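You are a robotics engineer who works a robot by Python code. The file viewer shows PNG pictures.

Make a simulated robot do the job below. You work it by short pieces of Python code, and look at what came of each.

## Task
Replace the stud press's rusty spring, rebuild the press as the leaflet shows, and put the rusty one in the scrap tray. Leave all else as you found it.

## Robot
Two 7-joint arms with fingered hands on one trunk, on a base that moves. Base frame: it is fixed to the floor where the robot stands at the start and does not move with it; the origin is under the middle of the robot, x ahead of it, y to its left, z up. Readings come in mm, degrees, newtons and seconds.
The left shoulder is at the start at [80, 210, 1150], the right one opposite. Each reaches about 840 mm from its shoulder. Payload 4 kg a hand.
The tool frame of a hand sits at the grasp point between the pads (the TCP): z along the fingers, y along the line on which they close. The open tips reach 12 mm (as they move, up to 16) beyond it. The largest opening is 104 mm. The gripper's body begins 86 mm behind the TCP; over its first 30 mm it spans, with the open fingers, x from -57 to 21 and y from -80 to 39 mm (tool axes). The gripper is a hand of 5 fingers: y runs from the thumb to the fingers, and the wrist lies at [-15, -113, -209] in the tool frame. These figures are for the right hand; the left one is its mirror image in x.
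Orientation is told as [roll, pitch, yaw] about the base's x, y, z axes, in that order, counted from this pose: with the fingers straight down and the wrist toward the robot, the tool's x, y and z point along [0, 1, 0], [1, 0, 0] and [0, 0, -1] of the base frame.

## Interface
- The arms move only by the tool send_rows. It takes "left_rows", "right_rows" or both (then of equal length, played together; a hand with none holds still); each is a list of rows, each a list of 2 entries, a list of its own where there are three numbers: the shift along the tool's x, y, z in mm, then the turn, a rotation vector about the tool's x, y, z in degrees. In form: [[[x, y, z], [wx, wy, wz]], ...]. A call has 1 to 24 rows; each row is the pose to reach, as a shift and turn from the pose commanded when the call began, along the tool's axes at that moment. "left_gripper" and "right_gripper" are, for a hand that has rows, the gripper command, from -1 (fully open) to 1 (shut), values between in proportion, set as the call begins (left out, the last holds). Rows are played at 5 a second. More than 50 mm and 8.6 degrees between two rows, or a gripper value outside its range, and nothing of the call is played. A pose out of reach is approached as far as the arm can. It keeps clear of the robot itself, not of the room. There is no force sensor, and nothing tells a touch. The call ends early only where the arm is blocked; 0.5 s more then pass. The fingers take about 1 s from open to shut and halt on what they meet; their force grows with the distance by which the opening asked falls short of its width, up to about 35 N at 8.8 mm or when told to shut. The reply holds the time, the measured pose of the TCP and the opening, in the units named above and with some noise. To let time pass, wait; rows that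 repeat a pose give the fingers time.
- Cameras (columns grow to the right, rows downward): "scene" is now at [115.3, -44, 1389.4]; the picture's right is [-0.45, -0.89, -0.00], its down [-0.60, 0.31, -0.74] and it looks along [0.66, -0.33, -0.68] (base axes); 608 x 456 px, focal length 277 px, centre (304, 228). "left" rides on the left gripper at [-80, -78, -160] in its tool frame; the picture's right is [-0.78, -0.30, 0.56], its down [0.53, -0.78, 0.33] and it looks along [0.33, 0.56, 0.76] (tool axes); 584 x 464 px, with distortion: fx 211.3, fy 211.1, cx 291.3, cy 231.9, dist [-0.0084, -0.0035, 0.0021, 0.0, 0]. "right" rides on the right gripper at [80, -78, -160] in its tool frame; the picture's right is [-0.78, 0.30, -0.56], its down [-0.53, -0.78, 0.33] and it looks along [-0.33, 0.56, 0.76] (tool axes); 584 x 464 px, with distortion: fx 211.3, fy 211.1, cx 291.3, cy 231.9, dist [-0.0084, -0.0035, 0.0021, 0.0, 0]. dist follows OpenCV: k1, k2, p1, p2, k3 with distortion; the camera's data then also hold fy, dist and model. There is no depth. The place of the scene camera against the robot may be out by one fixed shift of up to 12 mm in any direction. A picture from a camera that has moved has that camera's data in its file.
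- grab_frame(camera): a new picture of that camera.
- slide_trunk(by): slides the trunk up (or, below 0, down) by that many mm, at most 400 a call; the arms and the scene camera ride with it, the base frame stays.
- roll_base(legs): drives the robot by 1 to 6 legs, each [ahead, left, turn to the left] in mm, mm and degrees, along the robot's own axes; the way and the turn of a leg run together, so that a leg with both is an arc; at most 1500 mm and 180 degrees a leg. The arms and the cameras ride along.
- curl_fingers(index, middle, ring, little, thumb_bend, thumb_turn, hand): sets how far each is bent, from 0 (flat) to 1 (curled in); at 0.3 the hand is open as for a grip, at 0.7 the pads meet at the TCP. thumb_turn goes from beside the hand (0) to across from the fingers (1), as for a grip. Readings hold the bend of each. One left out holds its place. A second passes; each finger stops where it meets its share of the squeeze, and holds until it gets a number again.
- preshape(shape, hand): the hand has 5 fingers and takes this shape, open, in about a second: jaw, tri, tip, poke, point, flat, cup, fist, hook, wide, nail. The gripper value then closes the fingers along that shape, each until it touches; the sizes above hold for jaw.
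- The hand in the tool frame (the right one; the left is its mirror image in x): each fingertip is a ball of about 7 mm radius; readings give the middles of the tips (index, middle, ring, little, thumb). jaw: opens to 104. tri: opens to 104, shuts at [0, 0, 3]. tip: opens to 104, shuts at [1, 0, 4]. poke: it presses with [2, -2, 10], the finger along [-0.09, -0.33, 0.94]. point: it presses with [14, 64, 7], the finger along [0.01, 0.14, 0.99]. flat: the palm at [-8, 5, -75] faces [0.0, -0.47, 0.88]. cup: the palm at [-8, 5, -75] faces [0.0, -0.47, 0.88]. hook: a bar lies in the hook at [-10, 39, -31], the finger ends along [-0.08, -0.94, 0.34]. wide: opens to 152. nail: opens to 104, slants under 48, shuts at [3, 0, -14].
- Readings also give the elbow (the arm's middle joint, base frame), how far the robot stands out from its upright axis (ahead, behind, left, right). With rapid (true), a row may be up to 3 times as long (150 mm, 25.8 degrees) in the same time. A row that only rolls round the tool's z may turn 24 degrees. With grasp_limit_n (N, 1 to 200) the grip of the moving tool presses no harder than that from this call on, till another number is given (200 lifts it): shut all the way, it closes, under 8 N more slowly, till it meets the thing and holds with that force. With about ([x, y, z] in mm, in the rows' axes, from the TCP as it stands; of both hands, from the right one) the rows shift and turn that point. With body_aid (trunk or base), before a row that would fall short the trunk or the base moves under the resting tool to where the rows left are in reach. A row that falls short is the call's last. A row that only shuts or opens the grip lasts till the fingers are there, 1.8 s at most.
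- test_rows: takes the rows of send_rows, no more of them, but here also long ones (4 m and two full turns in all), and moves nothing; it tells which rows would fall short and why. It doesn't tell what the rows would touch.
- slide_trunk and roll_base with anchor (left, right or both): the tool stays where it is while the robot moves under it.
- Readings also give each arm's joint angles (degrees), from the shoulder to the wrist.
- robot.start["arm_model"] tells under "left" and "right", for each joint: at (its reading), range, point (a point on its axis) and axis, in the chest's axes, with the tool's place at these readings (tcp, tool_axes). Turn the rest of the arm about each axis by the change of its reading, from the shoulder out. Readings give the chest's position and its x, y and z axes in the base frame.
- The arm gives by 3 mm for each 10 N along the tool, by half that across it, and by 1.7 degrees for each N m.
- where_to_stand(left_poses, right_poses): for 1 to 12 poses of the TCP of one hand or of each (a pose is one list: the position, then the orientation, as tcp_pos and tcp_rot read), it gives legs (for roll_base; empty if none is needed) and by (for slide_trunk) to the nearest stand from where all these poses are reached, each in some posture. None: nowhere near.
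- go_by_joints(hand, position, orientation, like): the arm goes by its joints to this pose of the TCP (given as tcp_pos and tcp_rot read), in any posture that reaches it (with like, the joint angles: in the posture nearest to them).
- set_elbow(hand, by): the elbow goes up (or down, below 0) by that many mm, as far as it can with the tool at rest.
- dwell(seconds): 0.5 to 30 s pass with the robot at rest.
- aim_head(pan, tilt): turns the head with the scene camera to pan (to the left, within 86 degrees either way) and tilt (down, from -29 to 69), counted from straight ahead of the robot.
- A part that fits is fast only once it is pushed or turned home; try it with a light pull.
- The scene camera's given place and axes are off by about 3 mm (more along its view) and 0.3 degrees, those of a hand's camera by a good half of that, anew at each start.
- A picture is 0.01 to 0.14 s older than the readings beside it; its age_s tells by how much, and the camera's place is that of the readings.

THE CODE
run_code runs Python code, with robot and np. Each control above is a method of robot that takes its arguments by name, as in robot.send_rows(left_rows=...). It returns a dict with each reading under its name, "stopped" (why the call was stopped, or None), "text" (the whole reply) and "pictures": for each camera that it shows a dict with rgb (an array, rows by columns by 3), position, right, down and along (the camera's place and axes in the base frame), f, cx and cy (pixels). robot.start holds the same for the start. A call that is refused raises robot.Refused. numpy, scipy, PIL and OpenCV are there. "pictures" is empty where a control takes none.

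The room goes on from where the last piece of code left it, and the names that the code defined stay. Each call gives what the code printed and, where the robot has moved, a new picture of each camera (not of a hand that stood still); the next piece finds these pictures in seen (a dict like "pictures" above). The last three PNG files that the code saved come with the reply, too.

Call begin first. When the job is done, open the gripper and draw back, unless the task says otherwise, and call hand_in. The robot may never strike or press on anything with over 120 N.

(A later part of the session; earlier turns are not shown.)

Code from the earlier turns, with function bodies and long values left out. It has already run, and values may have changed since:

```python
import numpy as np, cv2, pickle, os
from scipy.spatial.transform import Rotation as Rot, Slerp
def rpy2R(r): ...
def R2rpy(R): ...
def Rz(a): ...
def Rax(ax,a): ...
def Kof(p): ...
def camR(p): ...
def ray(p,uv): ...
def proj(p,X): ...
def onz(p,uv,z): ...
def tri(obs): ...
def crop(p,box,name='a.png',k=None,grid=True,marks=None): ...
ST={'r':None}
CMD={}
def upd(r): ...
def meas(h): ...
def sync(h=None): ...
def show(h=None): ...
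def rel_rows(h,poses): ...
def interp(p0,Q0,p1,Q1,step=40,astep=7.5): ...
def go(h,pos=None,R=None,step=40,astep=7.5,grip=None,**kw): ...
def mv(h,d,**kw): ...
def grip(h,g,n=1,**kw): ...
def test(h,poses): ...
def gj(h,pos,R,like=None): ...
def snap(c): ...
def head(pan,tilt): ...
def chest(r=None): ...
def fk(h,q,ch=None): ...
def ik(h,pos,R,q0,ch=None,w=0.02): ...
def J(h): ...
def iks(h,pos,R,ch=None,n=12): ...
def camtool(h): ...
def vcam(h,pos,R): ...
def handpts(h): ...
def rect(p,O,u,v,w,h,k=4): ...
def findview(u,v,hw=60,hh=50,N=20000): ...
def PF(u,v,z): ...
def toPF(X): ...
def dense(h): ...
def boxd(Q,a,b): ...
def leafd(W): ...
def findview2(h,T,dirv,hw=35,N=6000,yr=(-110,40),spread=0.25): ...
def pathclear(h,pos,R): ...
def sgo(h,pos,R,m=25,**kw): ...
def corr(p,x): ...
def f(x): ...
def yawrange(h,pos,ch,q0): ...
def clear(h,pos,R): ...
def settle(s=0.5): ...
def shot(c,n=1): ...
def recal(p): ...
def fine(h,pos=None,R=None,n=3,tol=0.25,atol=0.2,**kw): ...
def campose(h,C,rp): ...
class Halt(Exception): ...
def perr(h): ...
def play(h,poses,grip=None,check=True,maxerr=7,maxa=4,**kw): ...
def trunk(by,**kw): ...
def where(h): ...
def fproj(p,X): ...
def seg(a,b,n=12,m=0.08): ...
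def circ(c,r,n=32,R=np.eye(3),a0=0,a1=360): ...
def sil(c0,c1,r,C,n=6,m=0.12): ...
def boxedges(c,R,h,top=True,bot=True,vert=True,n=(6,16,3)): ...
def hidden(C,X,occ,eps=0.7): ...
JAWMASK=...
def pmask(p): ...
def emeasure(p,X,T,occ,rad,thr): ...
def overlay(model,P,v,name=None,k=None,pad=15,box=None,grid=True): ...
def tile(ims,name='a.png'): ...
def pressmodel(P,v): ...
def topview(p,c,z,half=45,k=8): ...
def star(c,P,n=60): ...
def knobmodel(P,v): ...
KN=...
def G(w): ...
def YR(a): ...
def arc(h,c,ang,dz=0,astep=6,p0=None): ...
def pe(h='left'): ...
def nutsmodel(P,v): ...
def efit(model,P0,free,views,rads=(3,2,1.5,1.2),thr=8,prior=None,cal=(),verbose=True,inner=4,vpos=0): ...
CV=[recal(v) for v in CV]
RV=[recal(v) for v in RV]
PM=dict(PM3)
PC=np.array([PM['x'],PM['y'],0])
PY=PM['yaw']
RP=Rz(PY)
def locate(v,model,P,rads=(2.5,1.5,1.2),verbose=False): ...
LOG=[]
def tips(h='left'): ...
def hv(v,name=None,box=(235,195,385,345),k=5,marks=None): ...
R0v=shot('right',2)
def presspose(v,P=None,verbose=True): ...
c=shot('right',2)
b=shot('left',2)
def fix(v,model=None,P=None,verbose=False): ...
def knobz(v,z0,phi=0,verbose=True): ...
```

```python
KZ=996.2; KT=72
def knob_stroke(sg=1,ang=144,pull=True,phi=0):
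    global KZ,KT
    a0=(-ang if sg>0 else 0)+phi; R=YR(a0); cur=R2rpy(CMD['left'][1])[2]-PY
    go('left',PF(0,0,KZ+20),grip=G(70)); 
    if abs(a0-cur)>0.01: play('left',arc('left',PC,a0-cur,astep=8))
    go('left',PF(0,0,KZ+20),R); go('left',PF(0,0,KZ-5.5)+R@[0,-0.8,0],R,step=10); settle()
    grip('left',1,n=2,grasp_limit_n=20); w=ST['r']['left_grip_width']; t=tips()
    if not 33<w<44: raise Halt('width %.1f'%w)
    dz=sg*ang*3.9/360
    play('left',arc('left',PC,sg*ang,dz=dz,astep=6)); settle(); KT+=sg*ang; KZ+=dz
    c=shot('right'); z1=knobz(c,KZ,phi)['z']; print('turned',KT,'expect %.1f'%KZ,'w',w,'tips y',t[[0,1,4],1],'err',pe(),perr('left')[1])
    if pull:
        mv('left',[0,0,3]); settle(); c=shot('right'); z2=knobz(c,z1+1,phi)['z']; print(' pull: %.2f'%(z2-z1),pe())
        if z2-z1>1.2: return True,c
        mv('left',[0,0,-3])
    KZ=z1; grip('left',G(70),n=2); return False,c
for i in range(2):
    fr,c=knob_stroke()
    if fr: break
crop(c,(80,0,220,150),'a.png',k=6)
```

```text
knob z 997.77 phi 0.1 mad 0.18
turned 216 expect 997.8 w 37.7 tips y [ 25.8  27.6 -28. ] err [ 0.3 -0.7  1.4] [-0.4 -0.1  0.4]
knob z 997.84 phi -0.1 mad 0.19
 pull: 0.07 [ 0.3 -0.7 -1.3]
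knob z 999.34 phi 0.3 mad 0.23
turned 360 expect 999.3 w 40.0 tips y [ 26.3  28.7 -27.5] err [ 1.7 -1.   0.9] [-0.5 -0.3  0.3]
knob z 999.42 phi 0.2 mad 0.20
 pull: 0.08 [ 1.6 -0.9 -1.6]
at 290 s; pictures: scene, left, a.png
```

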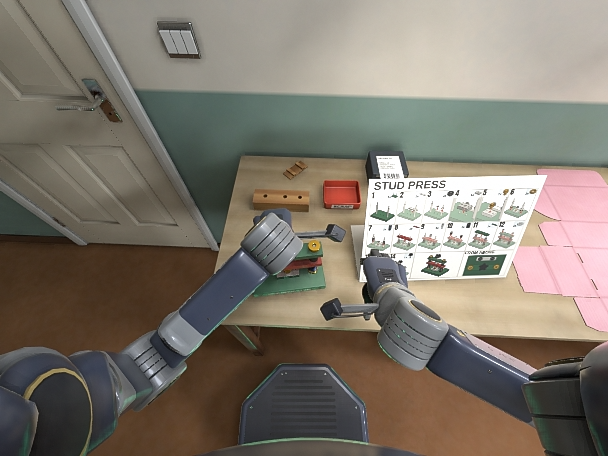

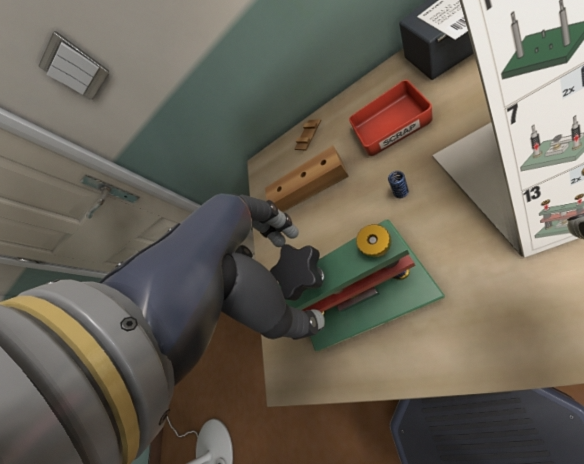

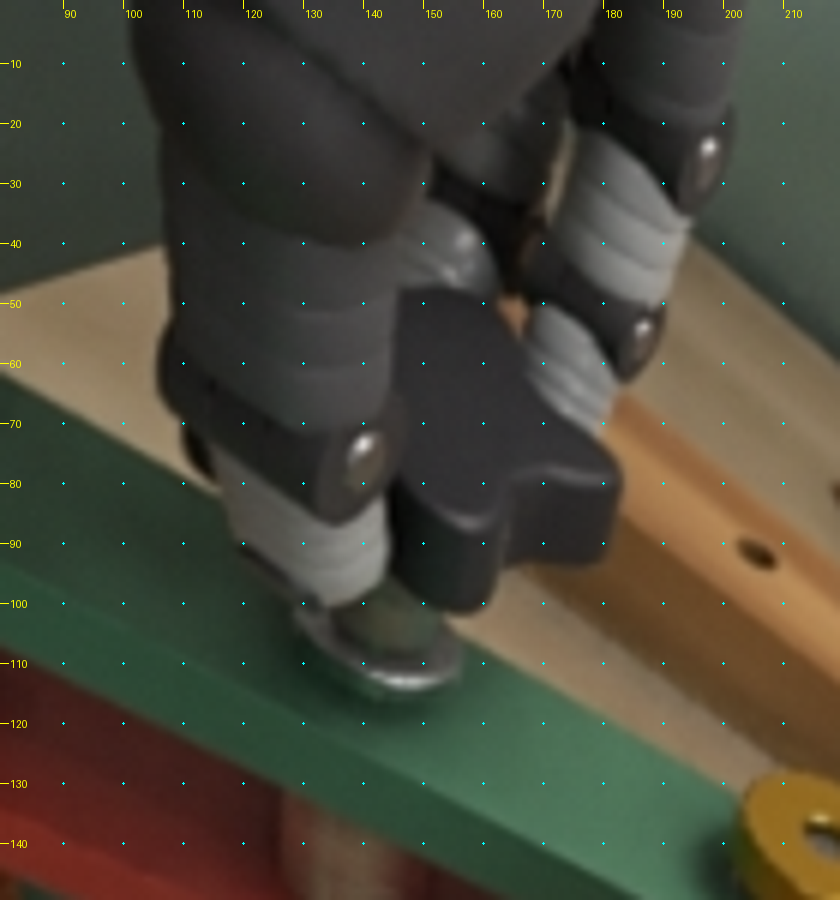

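```python
for i in range(6):
    fr,c=knob_stroke()
    if fr: break
presspose(c); print(fr); crop(c,(80,0,220,150),'a.png',k=6)
```

```text
knob z 1000.89 phi 0.7 mad 0.21
turned 504 expect 1000.9 w 37.2 tips y [ 25.8  27.3 -28.9] err [ 1.4 -0.4  1.5] [-0.2 -0.2  0.4]
knob z 1000.96 phi 0.5 mad 0.20
 pull: 0.07 [ 1.4 -0.4 -1.2]
knob z 1002.56 phi 2.0 mad 0.22
turned 648 expect 1002.5 w 38.3 tips y [ 26.1  29.3 -28. ] err [-0.3 -0.1  1.2] [-0.3 -0.1  0.3]
knob z 1002.80 phi -0.2 mad 0.31
 pull: 0.24 [-0.2 -0.2 -1.3]
knob z 1004.88 phi -3.0 mad 0.27
turned 792 expect 1004.1 w 38.0 tips y [ 25.4  28.7 -28.5] err [ 1.5 -1.5  1.5] [-0.3 -0.1  0.2]
knob z 1004.82 phi -2.7 mad 0.32
 pull: -0.06 [ 1.5 -1.5 -1. ]
knob z 1006.00 phi -0.6 mad 0.20
turned 936 expect 1006.4 w 39.0 tips y [ 24.8  27.  -29.2] err [ 0.6 -0.3  2.3] [-0.5 -0.3  0.2]
knob z 1006.01 phi -0.7 mad 0.25
 pull: 0.01 [ 0.4 -0.  -0.2]
knob z 1007.41 phi 0.7 mad 0.25
turned 1080 expect 1007.6 w 39.1 tips y [ 26.9  28.4 -27. ] err [ 0.2 -1.1  0.8] [-0.2 -0.2  0.2]
knob z 1007.82 phi -1.9 mad 0.26
 pull: 0.41 [-0.7  0.6 -0.7]
knob z 1009.09 phi -0.1 mad 0.27
turned 1224 expect 1009.0 w 38.5 tips y [ 25.3  28.2 -28.2] err [ 0.3 -0.9  3.4] [-0.4 -0.1  0.3]
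knob z 1009.65 phi -2.2 mad 0.28
 pull: 0.55 [ 0.4 -0.8  0.7]
press d(u,v,yaw)=1.40 0.70 0.13 mad 0.16
False
at 398 s; pictures: scene, left, a.png
```

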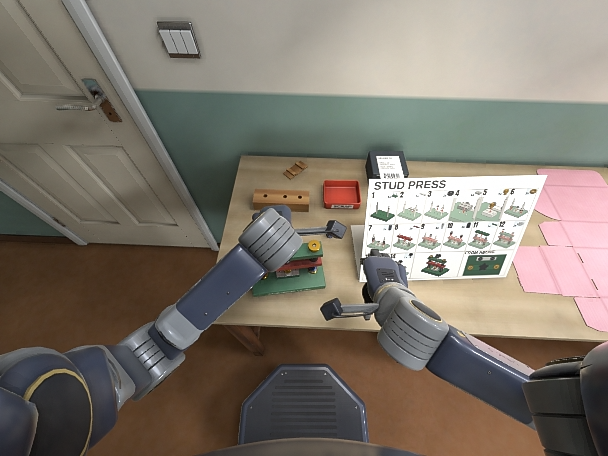

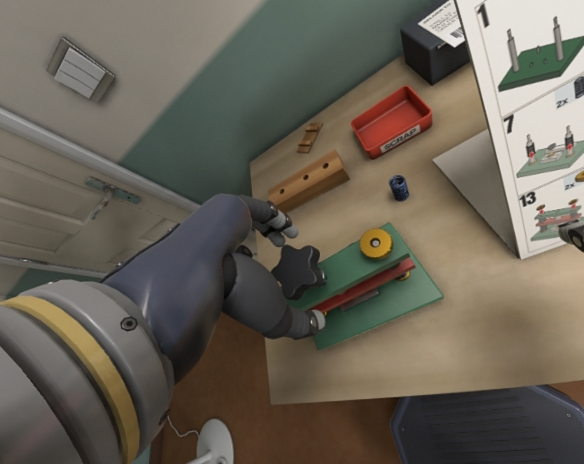

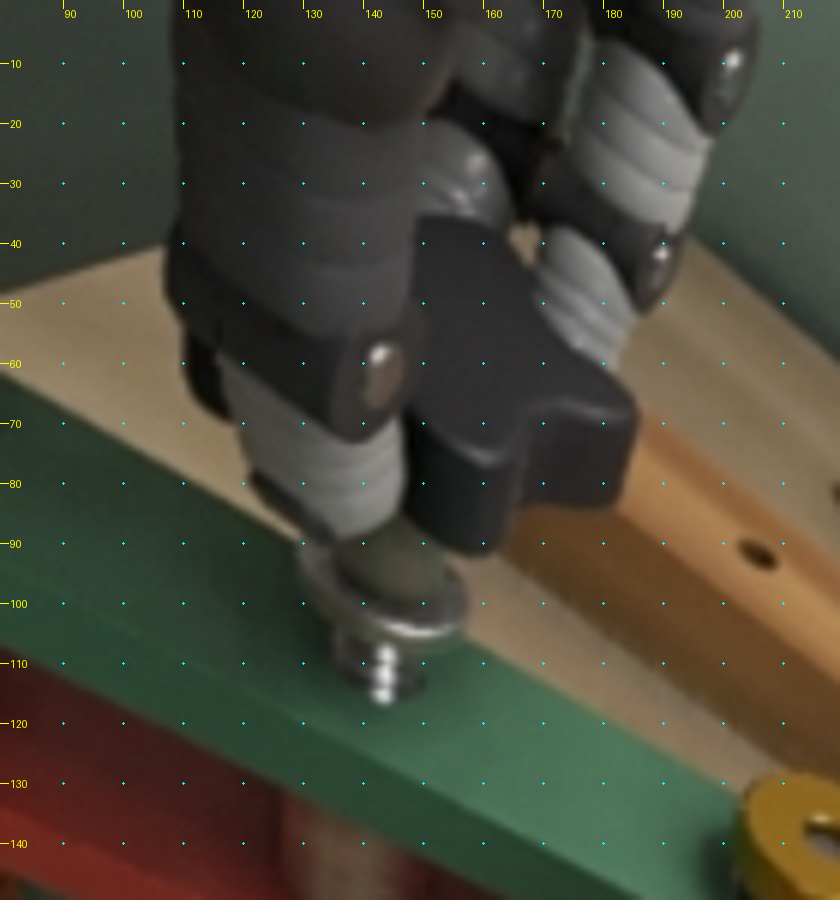

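```python
KZ=995.45+KT*4/360
def collar(P,v):
    c=PF(P['u'],P['v'],P['z']); return [circ(c,P['r'],14,RP,100,260)],[]
def knob_stroke(sg=1,ang=144,pull=True,phi=0):
    global KZ,KT
    a0=(-ang if sg>0 else 0)+phi; R=YR(a0); cur=R2rpy(CMD['left'][1])[2]-PY
    go('left',PF(0,0,KZ+20),grip=G(70)); 
    if abs(a0-cur)>0.01: play('left',arc('left',PC,a0-cur,astep=8))
    go('left',PF(0,0,KZ+20),R); settle(); knobz(shot('right'),KZ,phi)
    go('left',PF(0,0,KZ-6)+R@[0,-0.8,0],R,step=10); settle()
    grip('left',1,n=2,grasp_limit_n=20); w=ST['r']['left_grip_width']; t=tips()
    if not 33<w<44: raise Halt('width %.1f'%w)
    dz=sg*ang*4/360
    play('left',arc('left',PC,sg*ang,dz=dz,astep=6)); settle(); KT+=sg*ang; KZ+=dz
    c=shot('right'); a=shot('left'); e1=pe(); print('turned',KT,'expect %.1f'%KZ,'w',w,'tips y',t[[0,1,4],1],'err',pe(),perr('left')[1])
    if pull:
        mv('left',[0,0,3]); settle(); c2=shot('right'); e2=pe(); d=flow(c,c2,(150,55,186,110)); print(' pull: px',d,e2-e1)
        if np.linalg.norm(d)>0.9 or (e2-e1)[2]>-1.2: return True,c2
        mv('left',[0,0,-3])
    grip('left',G(70),n=2); return False,c
def flow(a,b,box):
    x0,y0,x1,y1=box; A=cv2.cvtColor(a['rgb'],cv2.COLOR_RGB2GRAY).astype('f4'); B=cv2.cvtColor(b['rgb'],cv2.COLOR_RGB2GRAY).astype('f4'); m=10
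    k=4; up=lambda I:cv2.resize(I,None,fx=k,fy=k,interpolation=cv2.INTER_CUBIC)
    r=cv2.matchTemplate(up(B[y0-m:y1+m,x0-m:x1+m]),up(A[y0:y1,x0:x1]),cv2.TM_CCOEFF_NORMED); j,i=np.unravel_index(r.argmax(),r.shape); return np.array([i/k-m,j/k-m])
for i in range(4):
    fr,c=knob_stroke()
    if fr: break
print(fr); crop(c,(80,0,220,150),'a.png',k=6)
```

```text
knob z 1009.28 phi 1.7 mad 0.34
turned 1368 expect 1010.7 w 40.5 tips y [ 27.5  29.1 -26.6] err [-0.9 -2.5  1.6] [-0.2 -0.1  0.5]
 pull: px [0.  0.2] [-0.1 -0.  -2.5]
knob z 1010.54 phi 0.7 mad 0.23
turned 1512 expect 1012.3 w 38.7 tips y [ 26.   27.9 -27. ] err [ 0.2 -0.5  2.1] [-0.5 -0.3  0.3]
 pull: px [0. 0.] [-0.2  0.1 -3.1]
knob z 1012.21 phi 0.0 mad 0.35
turned 1656 expect 1013.9 w 39.5 tips y [ 26.6  28.  -28. ] err [-0.  -0.2  1. ] [-0.2 -0.1  0.6]
 pull: px [-0.5 -0.2] [-0.   0.1 -2.8]
knob z 1013.93 phi 0.1 mad 0.41
turned 1800 expect 1015.5 w 38.0 tips y [ 25.6  28.3 -27.9] err [0.8 0.7 2.2] [-0.  -0.2  0.4]
 pull: px [-0.2 -1. ] [-2.3 -0.4 -0.5]
True
at 474 s; pictures: scene, left, a.png
```

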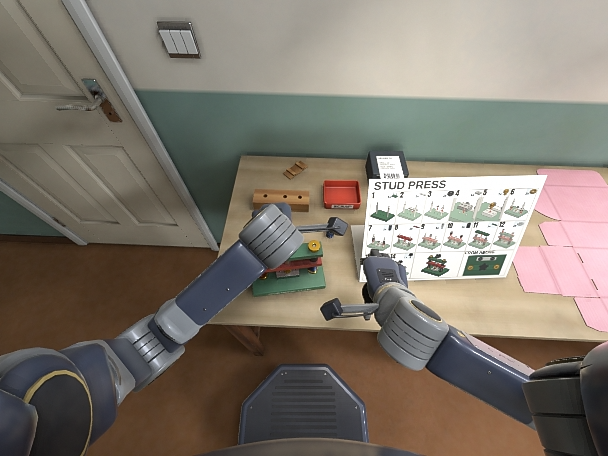

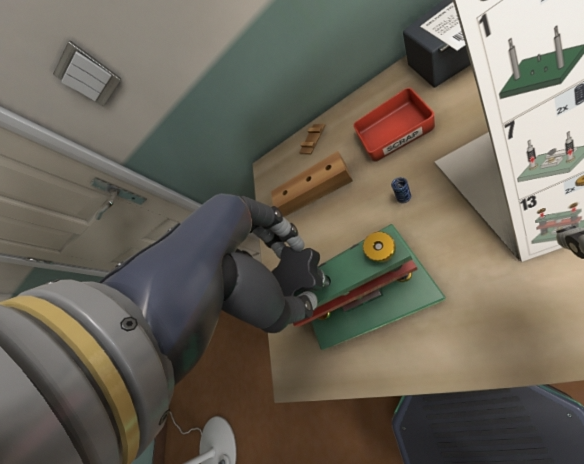

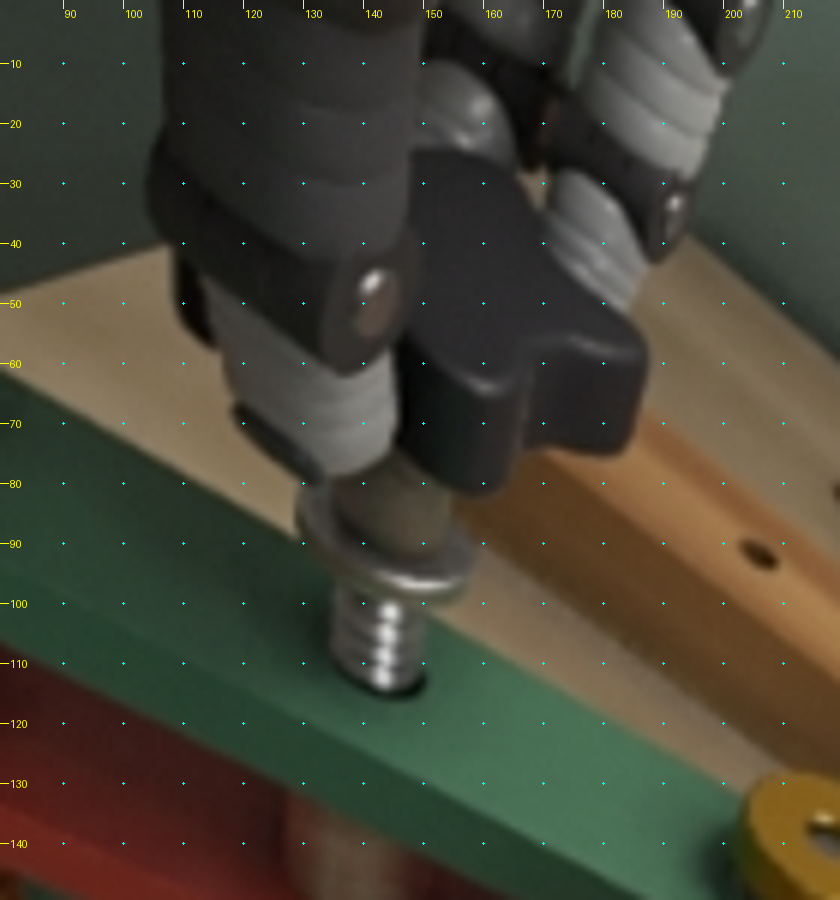

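```python
c1=c; a1=shot('left'); mv('left',[0,0,3]); settle(); c2=shot('right'); print(flow(c1,c2,(150,40,186,100)),pe()); a2=shot('left')
tile([crop(c1,(110,10,200,130),None,k=6),crop(c2,(110,10,200,130),None,k=6),hv(a2,box=(260,230,350,330),k=6)])
```

```text
[ 0.8 -4.5] [0.6 1.  1.6]
at 475 s; pictures: scene, left, a.png
```

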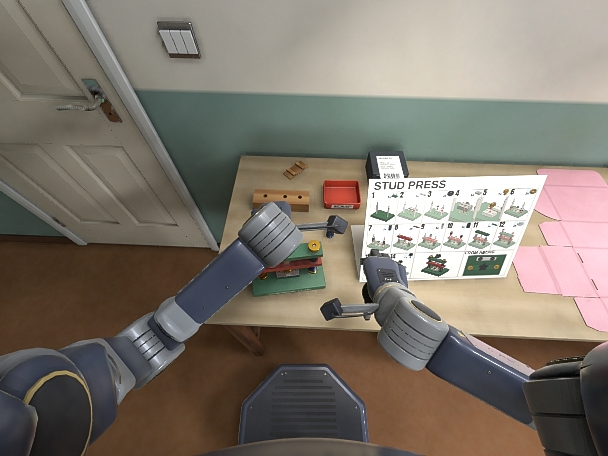

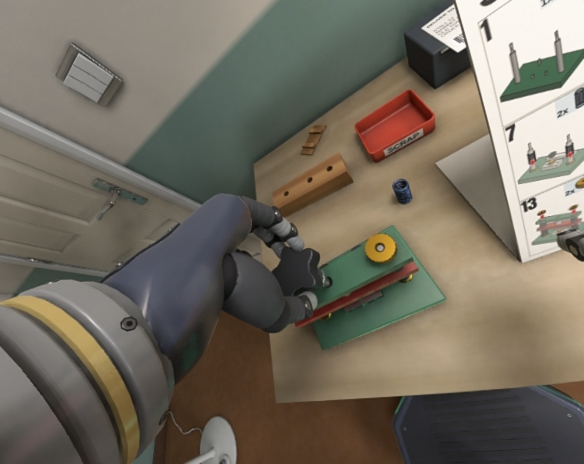

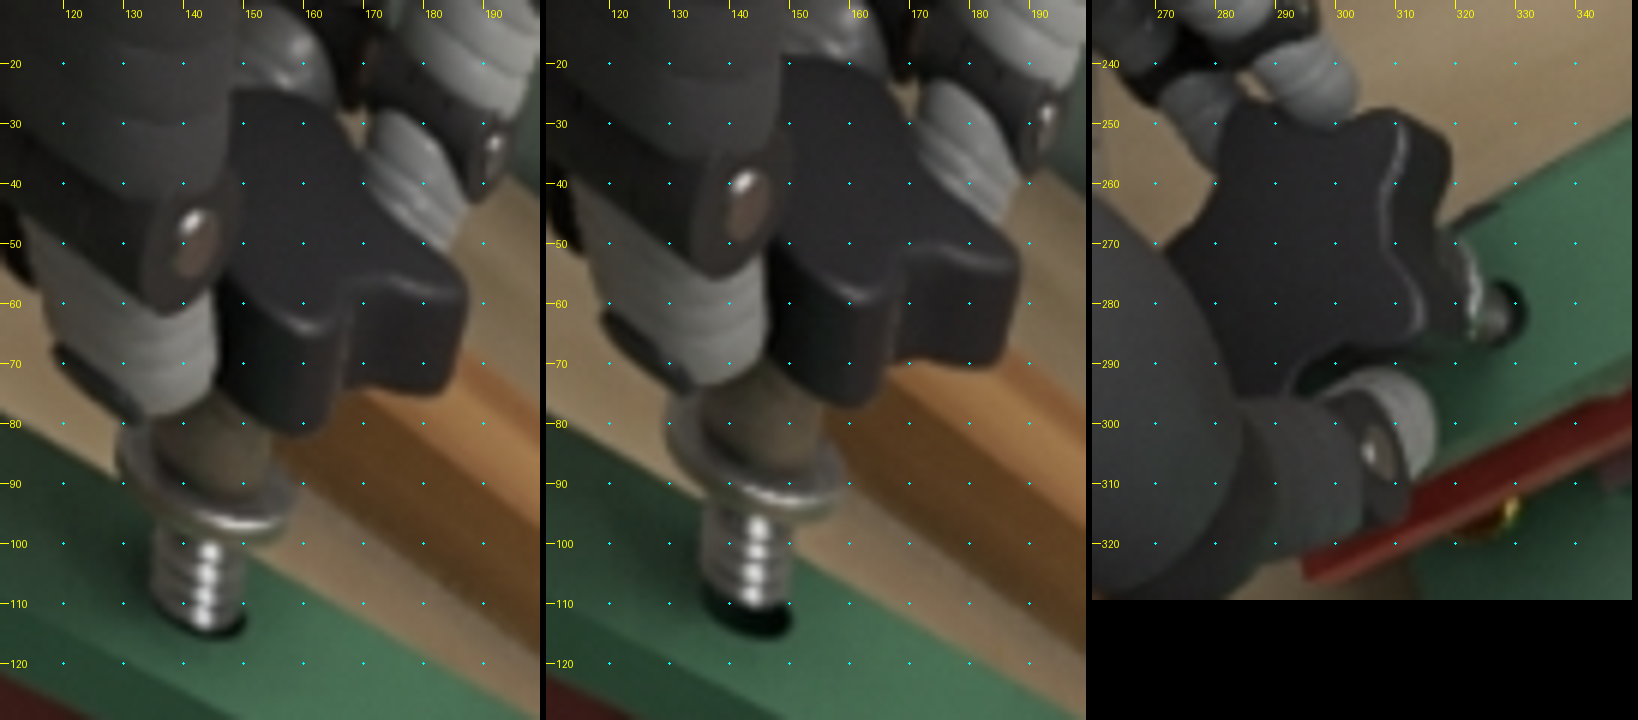

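```python
mv('left',[0,0,8],step=8); play('left',arc('left',PC,-60,astep=8)); settle(); a=shot('left',2); c=shot('right',2); where('left')
def RT(P): return RP@Rot.from_rotvec(np.radians([P.get('tu',0),P.get('tv',0),0])).as_matrix()
def knobfull(P,v):
    R=RT(P); c=PF(P['u'],P['v'],P['z']); ax=R[:,2]; C=v['position']; X,T=star(np.zeros(3),P); X=X@RP@R.T; T=T@RP@R.T
    E=[(c+X,T),(c-ax*P['th']+X,T),sil(c-ax*P['th'],c-ax*42,P['nr'],C),circ(c-ax*P['cz'],P['cr'],24,R),sil(c-ax*46,c-ax*P['L'],P['sr'],C,n=8),circ(c-ax*P['L'],P['sr'],16,R)]
    occ=[('cyl',c,-P['th'],0,21,R),('cyl',c,-42,-P['th'],P['nr'],R),('cyl',c,-45.5,-P['cz'],P['cr'],R),('cyl',c,-P['L'],-45,P['sr'],R)]
    return E,occ
PM['kz']=1030
af,cf=fix(a,verbose=True),fix(c,verbose=True)
KF=dict(KN,u=0,v=0,z=1028,phi=-60,tu=0,tv=0,th=15,nr=7.5,cz=42.5,cr=12,L=65.5,sr=6)
tile([overlay(knobfull,KF,v,k=7) for v in(af,cf)],'a.png')
KF=efit(knobfull,KF,['u','v','z','phi','tu','tv','th','nr','cz','cr','L','sr'],[af,cf],rads=(4,3,2,1.5,1.2),prior=dict(th=1,nr=1,cz=1,cr=1,L=1,sr=.5,tu=3,tv=3))
tile([overlay(knobfull,KF,v,k=7) for v in(af,cf)],'b.png')
```

```text
left PF [   0.8    2.  1024.8] rpy [  0.1  -0.1 -72.9] w 37.1 err [1.2 1.3 1.3] [-0.  -0.1  0.1] J [ 42.  31. -68. 112.  40. -84. -10.] elb [-204.  302. 1067.] chz 1330.7
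fix [-1.  -0.9 -0.5] [0.1 0.1 0.2] mad 0.17
fix [-1.4  0.6  0.5] [0.1 0.  0.1] mad 0.20
n [72, 104] mad 0.17 u=0.56(0.11) v=2.03(0.07) z=1029.84(0.09) phi=-57.51(0.23) tu=0.48(0.11) tv=0.63(0.15) th=14.21(0.11) nr=6.94(0.10) cz=44.59(0.23) cr=11.15(0.10) L=64.64(0.26) sr=5.66(0.09)
at 478 s; pictures: scene, left, a.png, b.png
```

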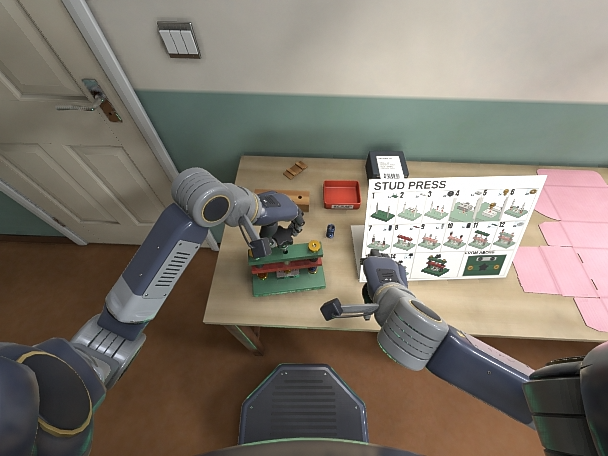

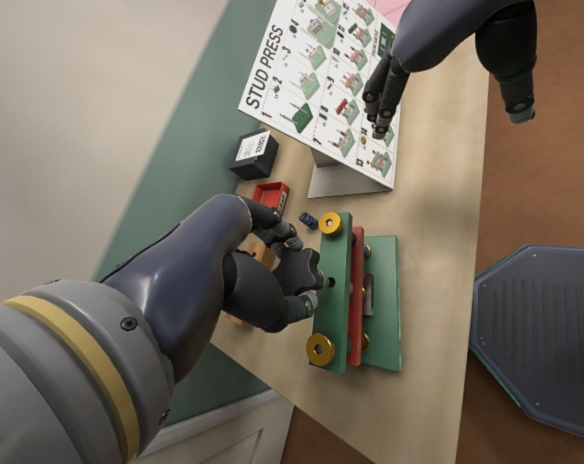

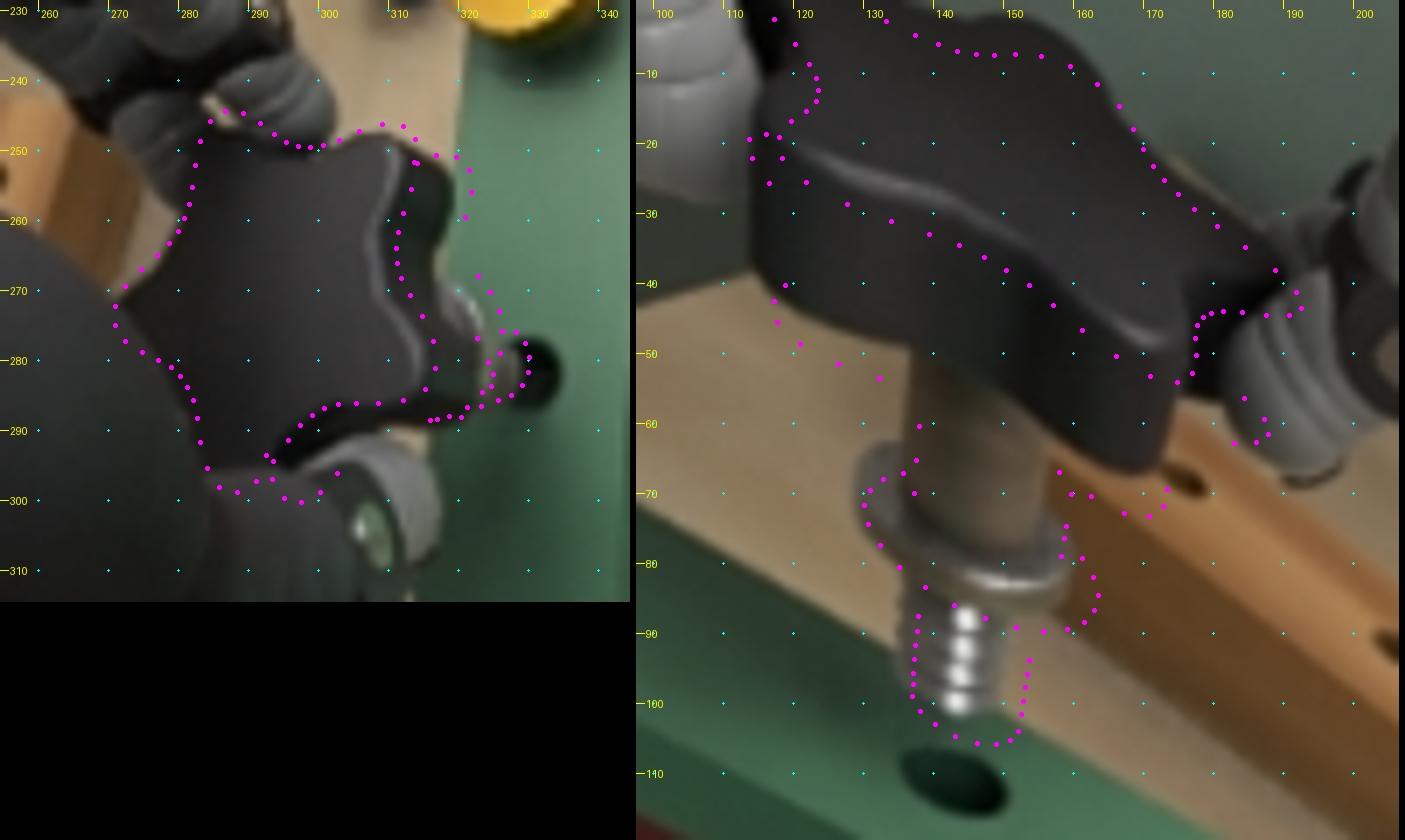

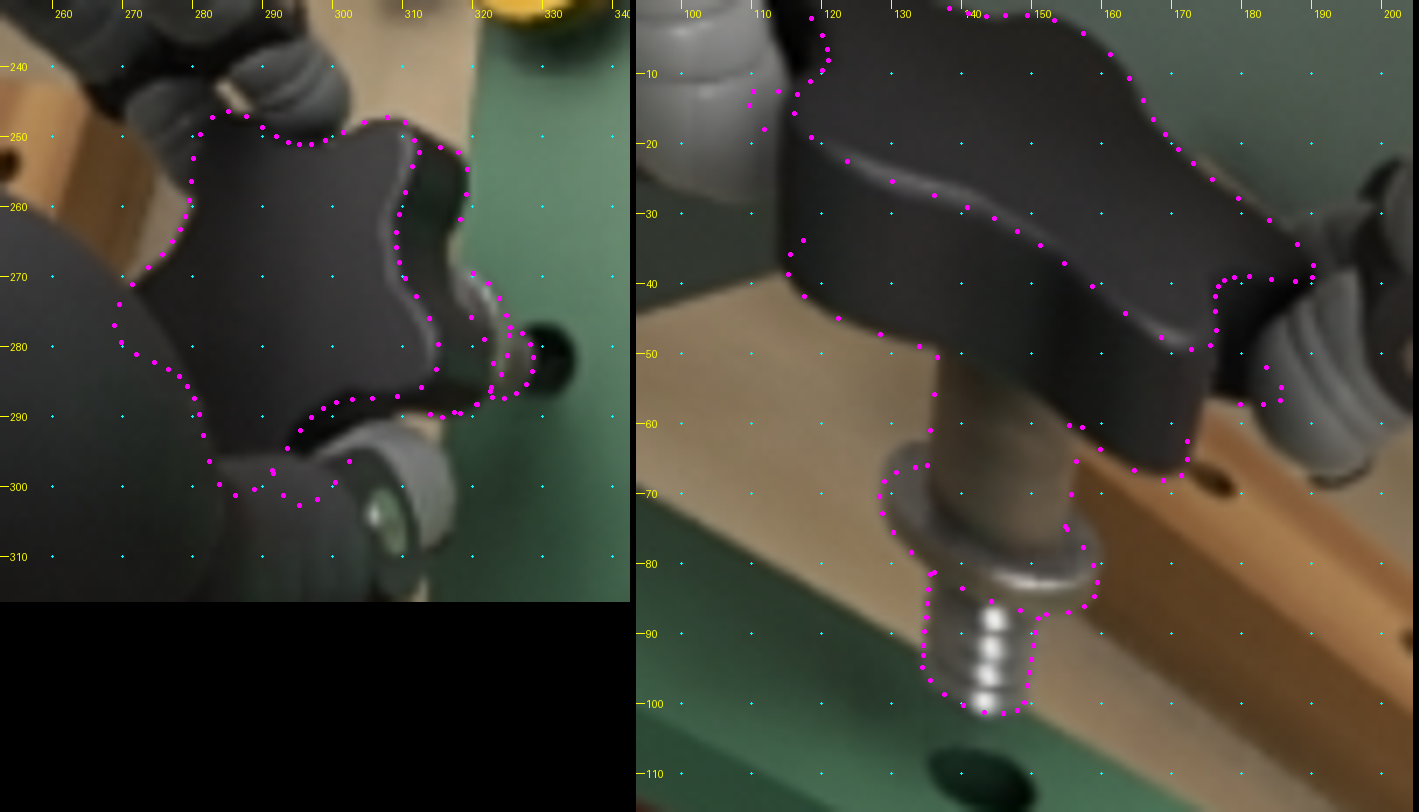

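```python
def intool(v,X): return v['tcp'][1].T@(np.array(X)-v['tcp'][0])
R=RT(KF); tipT=intool(af,PF(KF['u'],KF['v'],KF['z'])-R[:,2]*KF['L']); axT=af['tcp'][1].T@R[:,2]; print('tip in tool',tipT,axT*57.3)
PM['kz']=951
CVf=[fix(v,P=dict(PM,kz=996)) for v in CV]; RVf=[fix(v,P=dict(PM,kz=996)) for v in RV]
def blockmodel(P,v):
    R=Rz(PY+P['a']); c=PF(P['u'],P['v'],P['z']-P['h']/2); h=(P['w']/2,P['l']/2,P['h']/2)
    E=[boxedges(c,R,h,bot=False,n=(8,16,5))]
    for k in('s1','s2','s3'): E.append(circ(PF(P['u'],P['v'],P['z'])+R@[P['o'],P[k],0],P['r'+k],16))
    return E,[('box',c,R,h)]+PRESSOCC()
def PRESSOCC(): return [('box',PF(0,0,916),RP,(18,90,34)),('cyl',PF(0,0,0),950,996,27),('cyl',PF(0,70,0),950,967,15),('cyl',PF(0,-70,0),950,967,15)]
BM=dict(u=254,v=-6,z=846,a=-9.5,w=56,l=174,h=45,o=0,s1=54,s2=-9,s3=-57,rs1=6.5,rs2=6.5,rs3=6.5)
BM=efit(blockmodel,BM,[k for k in BM if k!='h'],[CVf[i] for i in(0,1,3,4,6)]+RVf[1:3],rads=(3,2,1.5,1.2),prior={k:3 for k in BM})
tile([overlay(blockmodel,BM,v,k=5) for v in(CVf[1],CVf[6])],'a.png')
def hole(i): return PF(BM['u'],BM['v'],BM['z'])+Rz(PY+BM['a'])@[BM['o'],BM['s%d'%i],0]
print([toPF(hole(i)) for i in(1,2,3)])
for yw in(-10,-30,-50):
    R=YR(yw); print(yw,test('left',[(hole(1)+[0,0,150],R),(hole(1)-R@tipT-[0,0,22],R)]).split('\n')[0])
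```

```text
tip in tool [ 0.6 -1.4 59. ] [  0.4   0.8 -57.3]
n [105, 103, 64, 60, 111, 97, 107] mad 0.13 u=255.40(0.14) v=-3.89(0.07) z=843.54(0.14) a=-9.81(0.06) w=55.79(0.18) l=179.70(0.15) o=0.32(0.11) s1=51.80(0.14) s2=-12.11(0.12) s3=-60.05(0.13) rs1=6.09(0.09) rs2=6.10(0.07) rs3=6.05(0.09)
[array([264.5,  47.1, 843.5]), array([253.6, -15.9, 843.5]), array([245.5, -63.1, 843.5])]
-10 every row is in reach
-30 every row is in reach
-50 every row is in reach
at 478 s; pictures: scene, a.png
```

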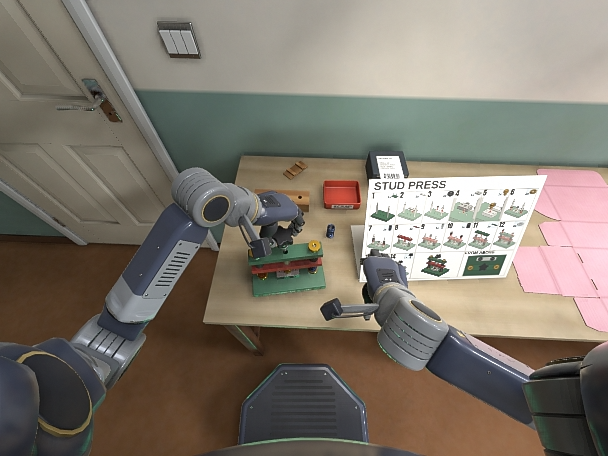

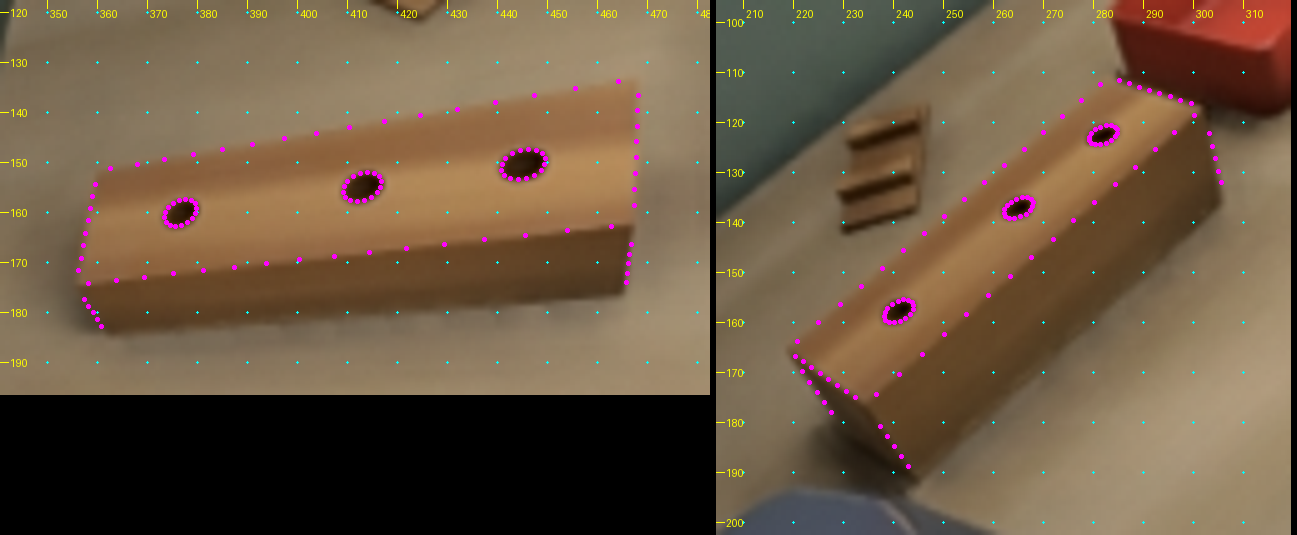

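```python
mv('left',[0,0,25]); R=YR(-30)
go('left',hole(1)-R@tipT+[0,0,140],R); go('left',hole(1)-R@tipT+[0,0,14],R,step=25); settle(); where('left')
def HELD(v,r=34,z=0): 
    c=fproj(v,(v['tcp'][0]+v['tcp'][1]@[0,0,z])[None])[0]; a=np.linspace(0,2*np.pi,16); return np.c_[c[0]+r*np.cos(a),c[1]+r*np.sin(a)]
a=shot('left',2); a['mask']=[JAWMASK['left'],HELD(a,32,5)]; af=fix(a,blockmodel,BM,verbose=True)
tip=af['tcp'][0]+af['tcp'][1]@tipT; print('tip-hole',(tip-hole(1))@RP)
overlay(blockmodel,BM,af,'a.png',k=6)
```

```text
left PF [264.8  47.7 916.6] rpy [ -0.1  -0.1 -42.8] w 36.6 err [-0.6  1.8  0. ] [-0.1 -0.   0.2] J [ 17.  51. -51.  47.  41. -49.  -6.] elb [ -95.  259. 1132.] chz 1331.7
fix [-1.1  0.4  0.9] [0.1 0.1 0.4] mad 0.22
tip-hole [-1.7  2.  14.9]
at 483 s; pictures: scene, left, a.png
```

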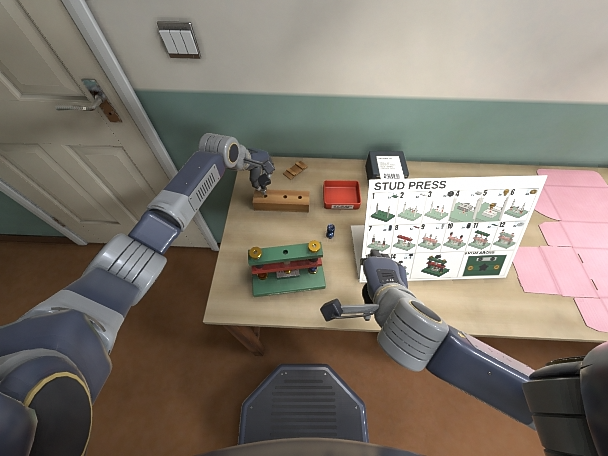

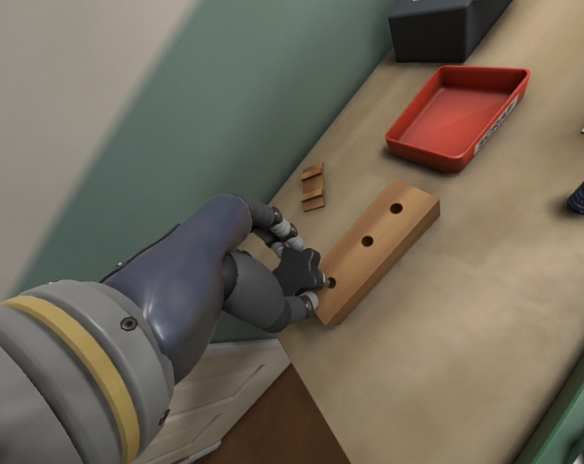

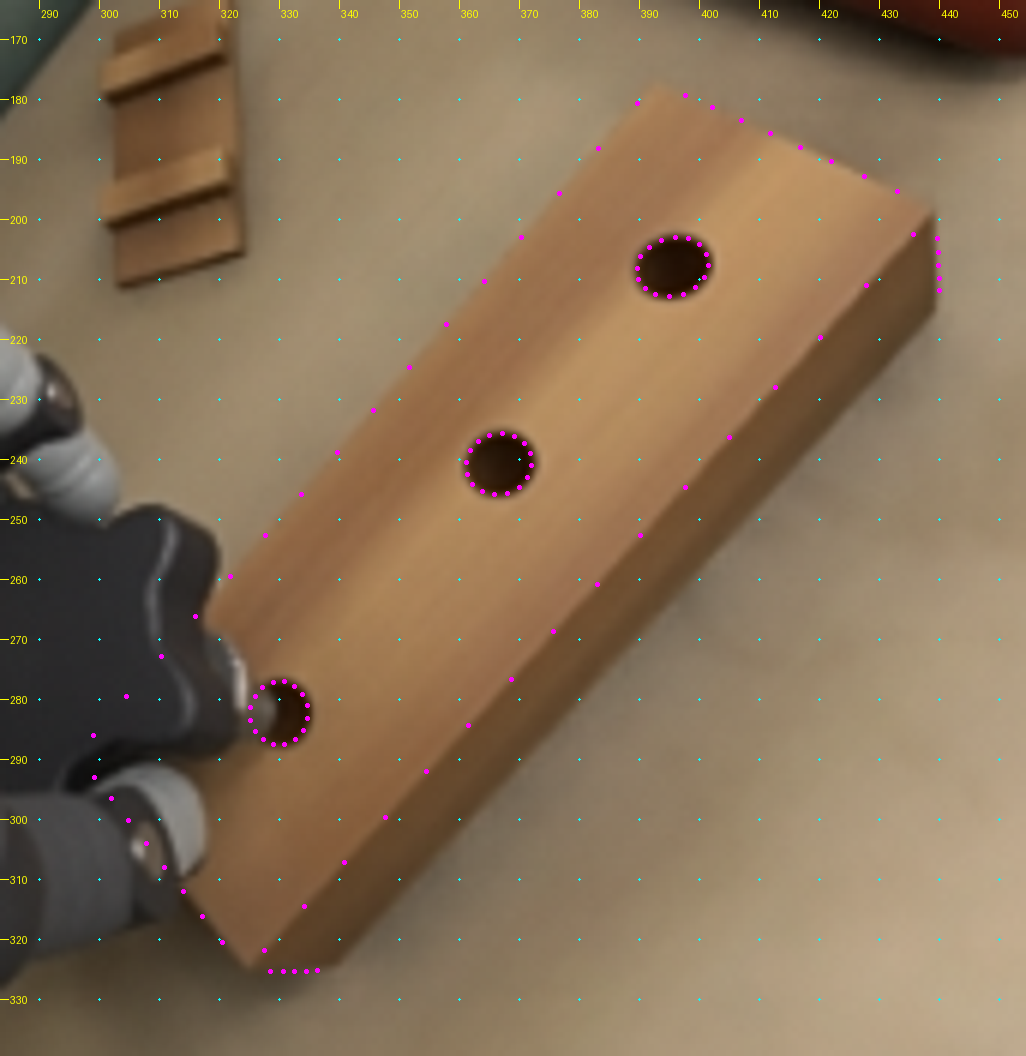

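```python
def locblock():
    settle(); a=shot('left'); a['mask']=[JAWMASK['left'],HELD(a,32,5)]; return fix(a,blockmodel,BM)
def offs(v,pT,target): return (v['tcp'][0]+v['tcp'][1]@pT-target)@RP
def true_err(v): return (v['tcp'][0]-CMD['left'][0])@RP
def servo(loc,pT,target,hs,gain=0.8,tol=0.6,extra=5,h='left'):
    v=loc(); e=offs(v,pT,target)
    for i,z in enumerate(list(hs)+[hs[-1]]*extra):
        if i>=len(hs) and np.hypot(*e[:2])<tol: break
        mv(h,RP@np.array([-gain*e[0],-gain*e[1],(z-e[2])*(1 if i<len(hs) else .6)])); v=loc(); e=offs(v,pT,target); print('  servo',e,'true-cmd',true_err(v))
    return v,e
v,e=servo(locblock,tipT,hole(1),[11,8,5,3])
```

```text
servo [ 1.2  0.9 11. ] true-cmd [-0.2  2.6  0.7]
  servo [-0.  -0.6  9.3] true-cmd [-0.5  1.8  2. ]
  servo [-0.8  2.4  5. ] true-cmd [-1.2  4.3  2.1]
  servo [-1.1 -1.   2.5] true-cmd [-2.2  2.9  1.6]
  servo [ 1.4 -1.   4.2] true-cmd [-0.6  2.1  3. ]
  servo [ 0.5 -1.4  2.4] true-cmd [-0.4  0.9  1.9]
  servo [-0.9  2.1  2.2] true-cmd [-1.4  3.3  1.4]
  servo [-0.4  0.9  2.6] true-cmd [-1.6  3.7  1.3]
  servo [ 1.7 -0.6  3. ] true-cmd [0.2 2.9 1.5]
at 493 s; pictures: scene, left
```

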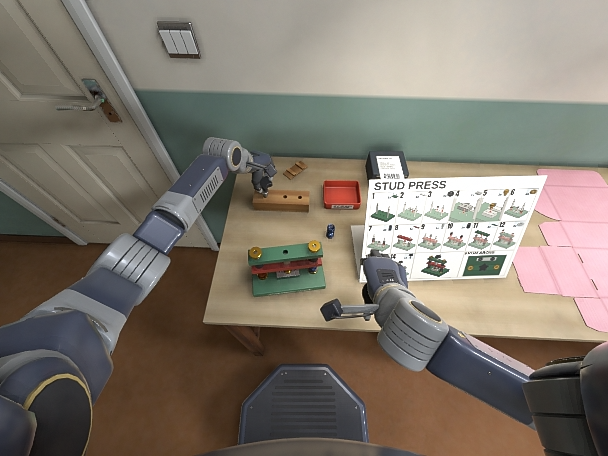

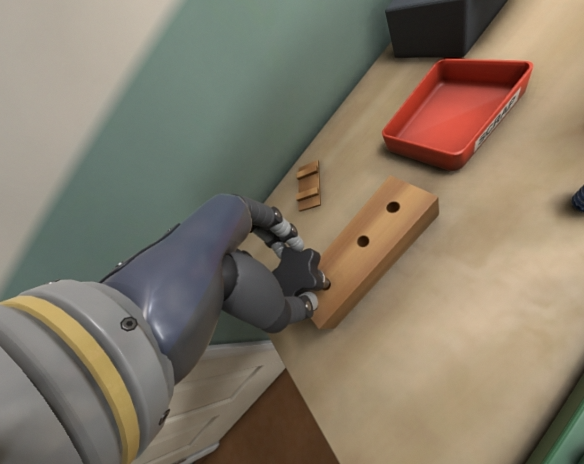

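```python
np.set_printoptions(precision=2)
for i in range(12):
    mv('left',[0,0,0.3]); v=locblock(); print('0.3 up',offs(v,tipT,hole(1)),true_err(v),J('left'))
for i in range(6):
    s=1 if i<3 else -1
    mv('left',[0,0,3*s],step=0.25); v=locblock(); print('3 slow',offs(v,tipT,hole(1)),true_err(v),J('left'))
```

```text
0.3 up [ 1.69 -0.75  2.9 ] [0.18 2.77 1.06] [ 15.4  50.6 -50.3  44.7  40.9 -46.9  -6.8]
0.3 up [ 1.7  -0.71  2.94] [0.19 2.81 0.8 ] [ 15.4  50.6 -50.3  44.7  40.9 -46.9  -6.8]
0.3 up [ 0.29 -1.22  2.99] [-1.22  2.3   0.55] [ 15.4  50.6 -50.3  44.8  40.8 -47.   -6.7]
0.3 up [ 0.23 -1.17  3.07] [-1.27  2.35  0.33] [ 15.4  50.6 -50.3  44.8  40.8 -47.   -6.7]
0.3 up [ 0.14 -1.14  3.17] [-1.37  2.38  0.14] [ 15.4  50.6 -50.3  44.8  40.8 -47.   -6.7]
0.3 up [ 0.73 -1.82  3.58] [-0.78  1.7   0.24] [ 15.3  50.6 -50.3  44.9  40.8 -47.1  -6.6]
0.3 up [ 2.02 -0.19  4.93] [0.52 3.33 1.29] [ 15.4  50.7 -50.2  44.9  40.9 -47.2  -6.7]
0.3 up [-0.61 -1.8   4.06] [-2.11  1.72  0.12] [ 15.5  50.5 -50.3  45.2  40.7 -47.3  -6.6]
0.3 up [-0.48 -1.7   4.32] [-1.98  1.82  0.08] [ 15.5  50.5 -50.3  45.2  40.7 -47.3  -6.6]
0.3 up [ 0.86 -0.74  6.72] [-0.65  2.78  2.19] [ 15.5  50.6 -50.3  45.2  40.7 -47.4  -6.5]
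0.3 up [ 0.69 -0.68  6.83] [-0.81  2.84  2.  ] [ 15.5  50.6 -50.3  45.2  40.7 -47.4  -6.5]
0.3 up [ 1.08 -2.21  6.47] [-0.43  1.31  1.34] [ 15.5  50.7 -50.2  45.3  40.7 -47.5  -6.5]
3 slow [-0.59 -0.47  9.42] [-2.09  3.05  1.28] [ 15.9  50.6 -50.3  46.1  40.4 -48.1  -6.2]
3 slow [ 0.68 -2.   10.66] [-0.82  1.52 -0.48] [ 15.8  50.8 -50.2  46.3  40.4 -48.4  -6.1]
3 slow [ 0.97 -1.53 15.66] [-0.54  1.99  1.53] [ 16.   50.9 -50.1  46.8  40.3 -49.   -5.9]
3 slow [ 0.55  0.37 12.3 ] [-0.95  3.89  1.17] [ 15.9  50.8 -50.1  46.5  40.3 -48.6  -6.1]
3 slow [-0.41 -1.04  8.9 ] [-1.91  2.48  0.77] [ 15.6  50.6 -50.   45.8  40.4 -48.   -6.3]
3 slow [-1.27 -3.17  6.41] [-2.78  0.35  1.27] [ 15.4  50.6 -49.9  45.3  40.5 -47.5  -6.5]
at 522 s; pictures: scene, left
```

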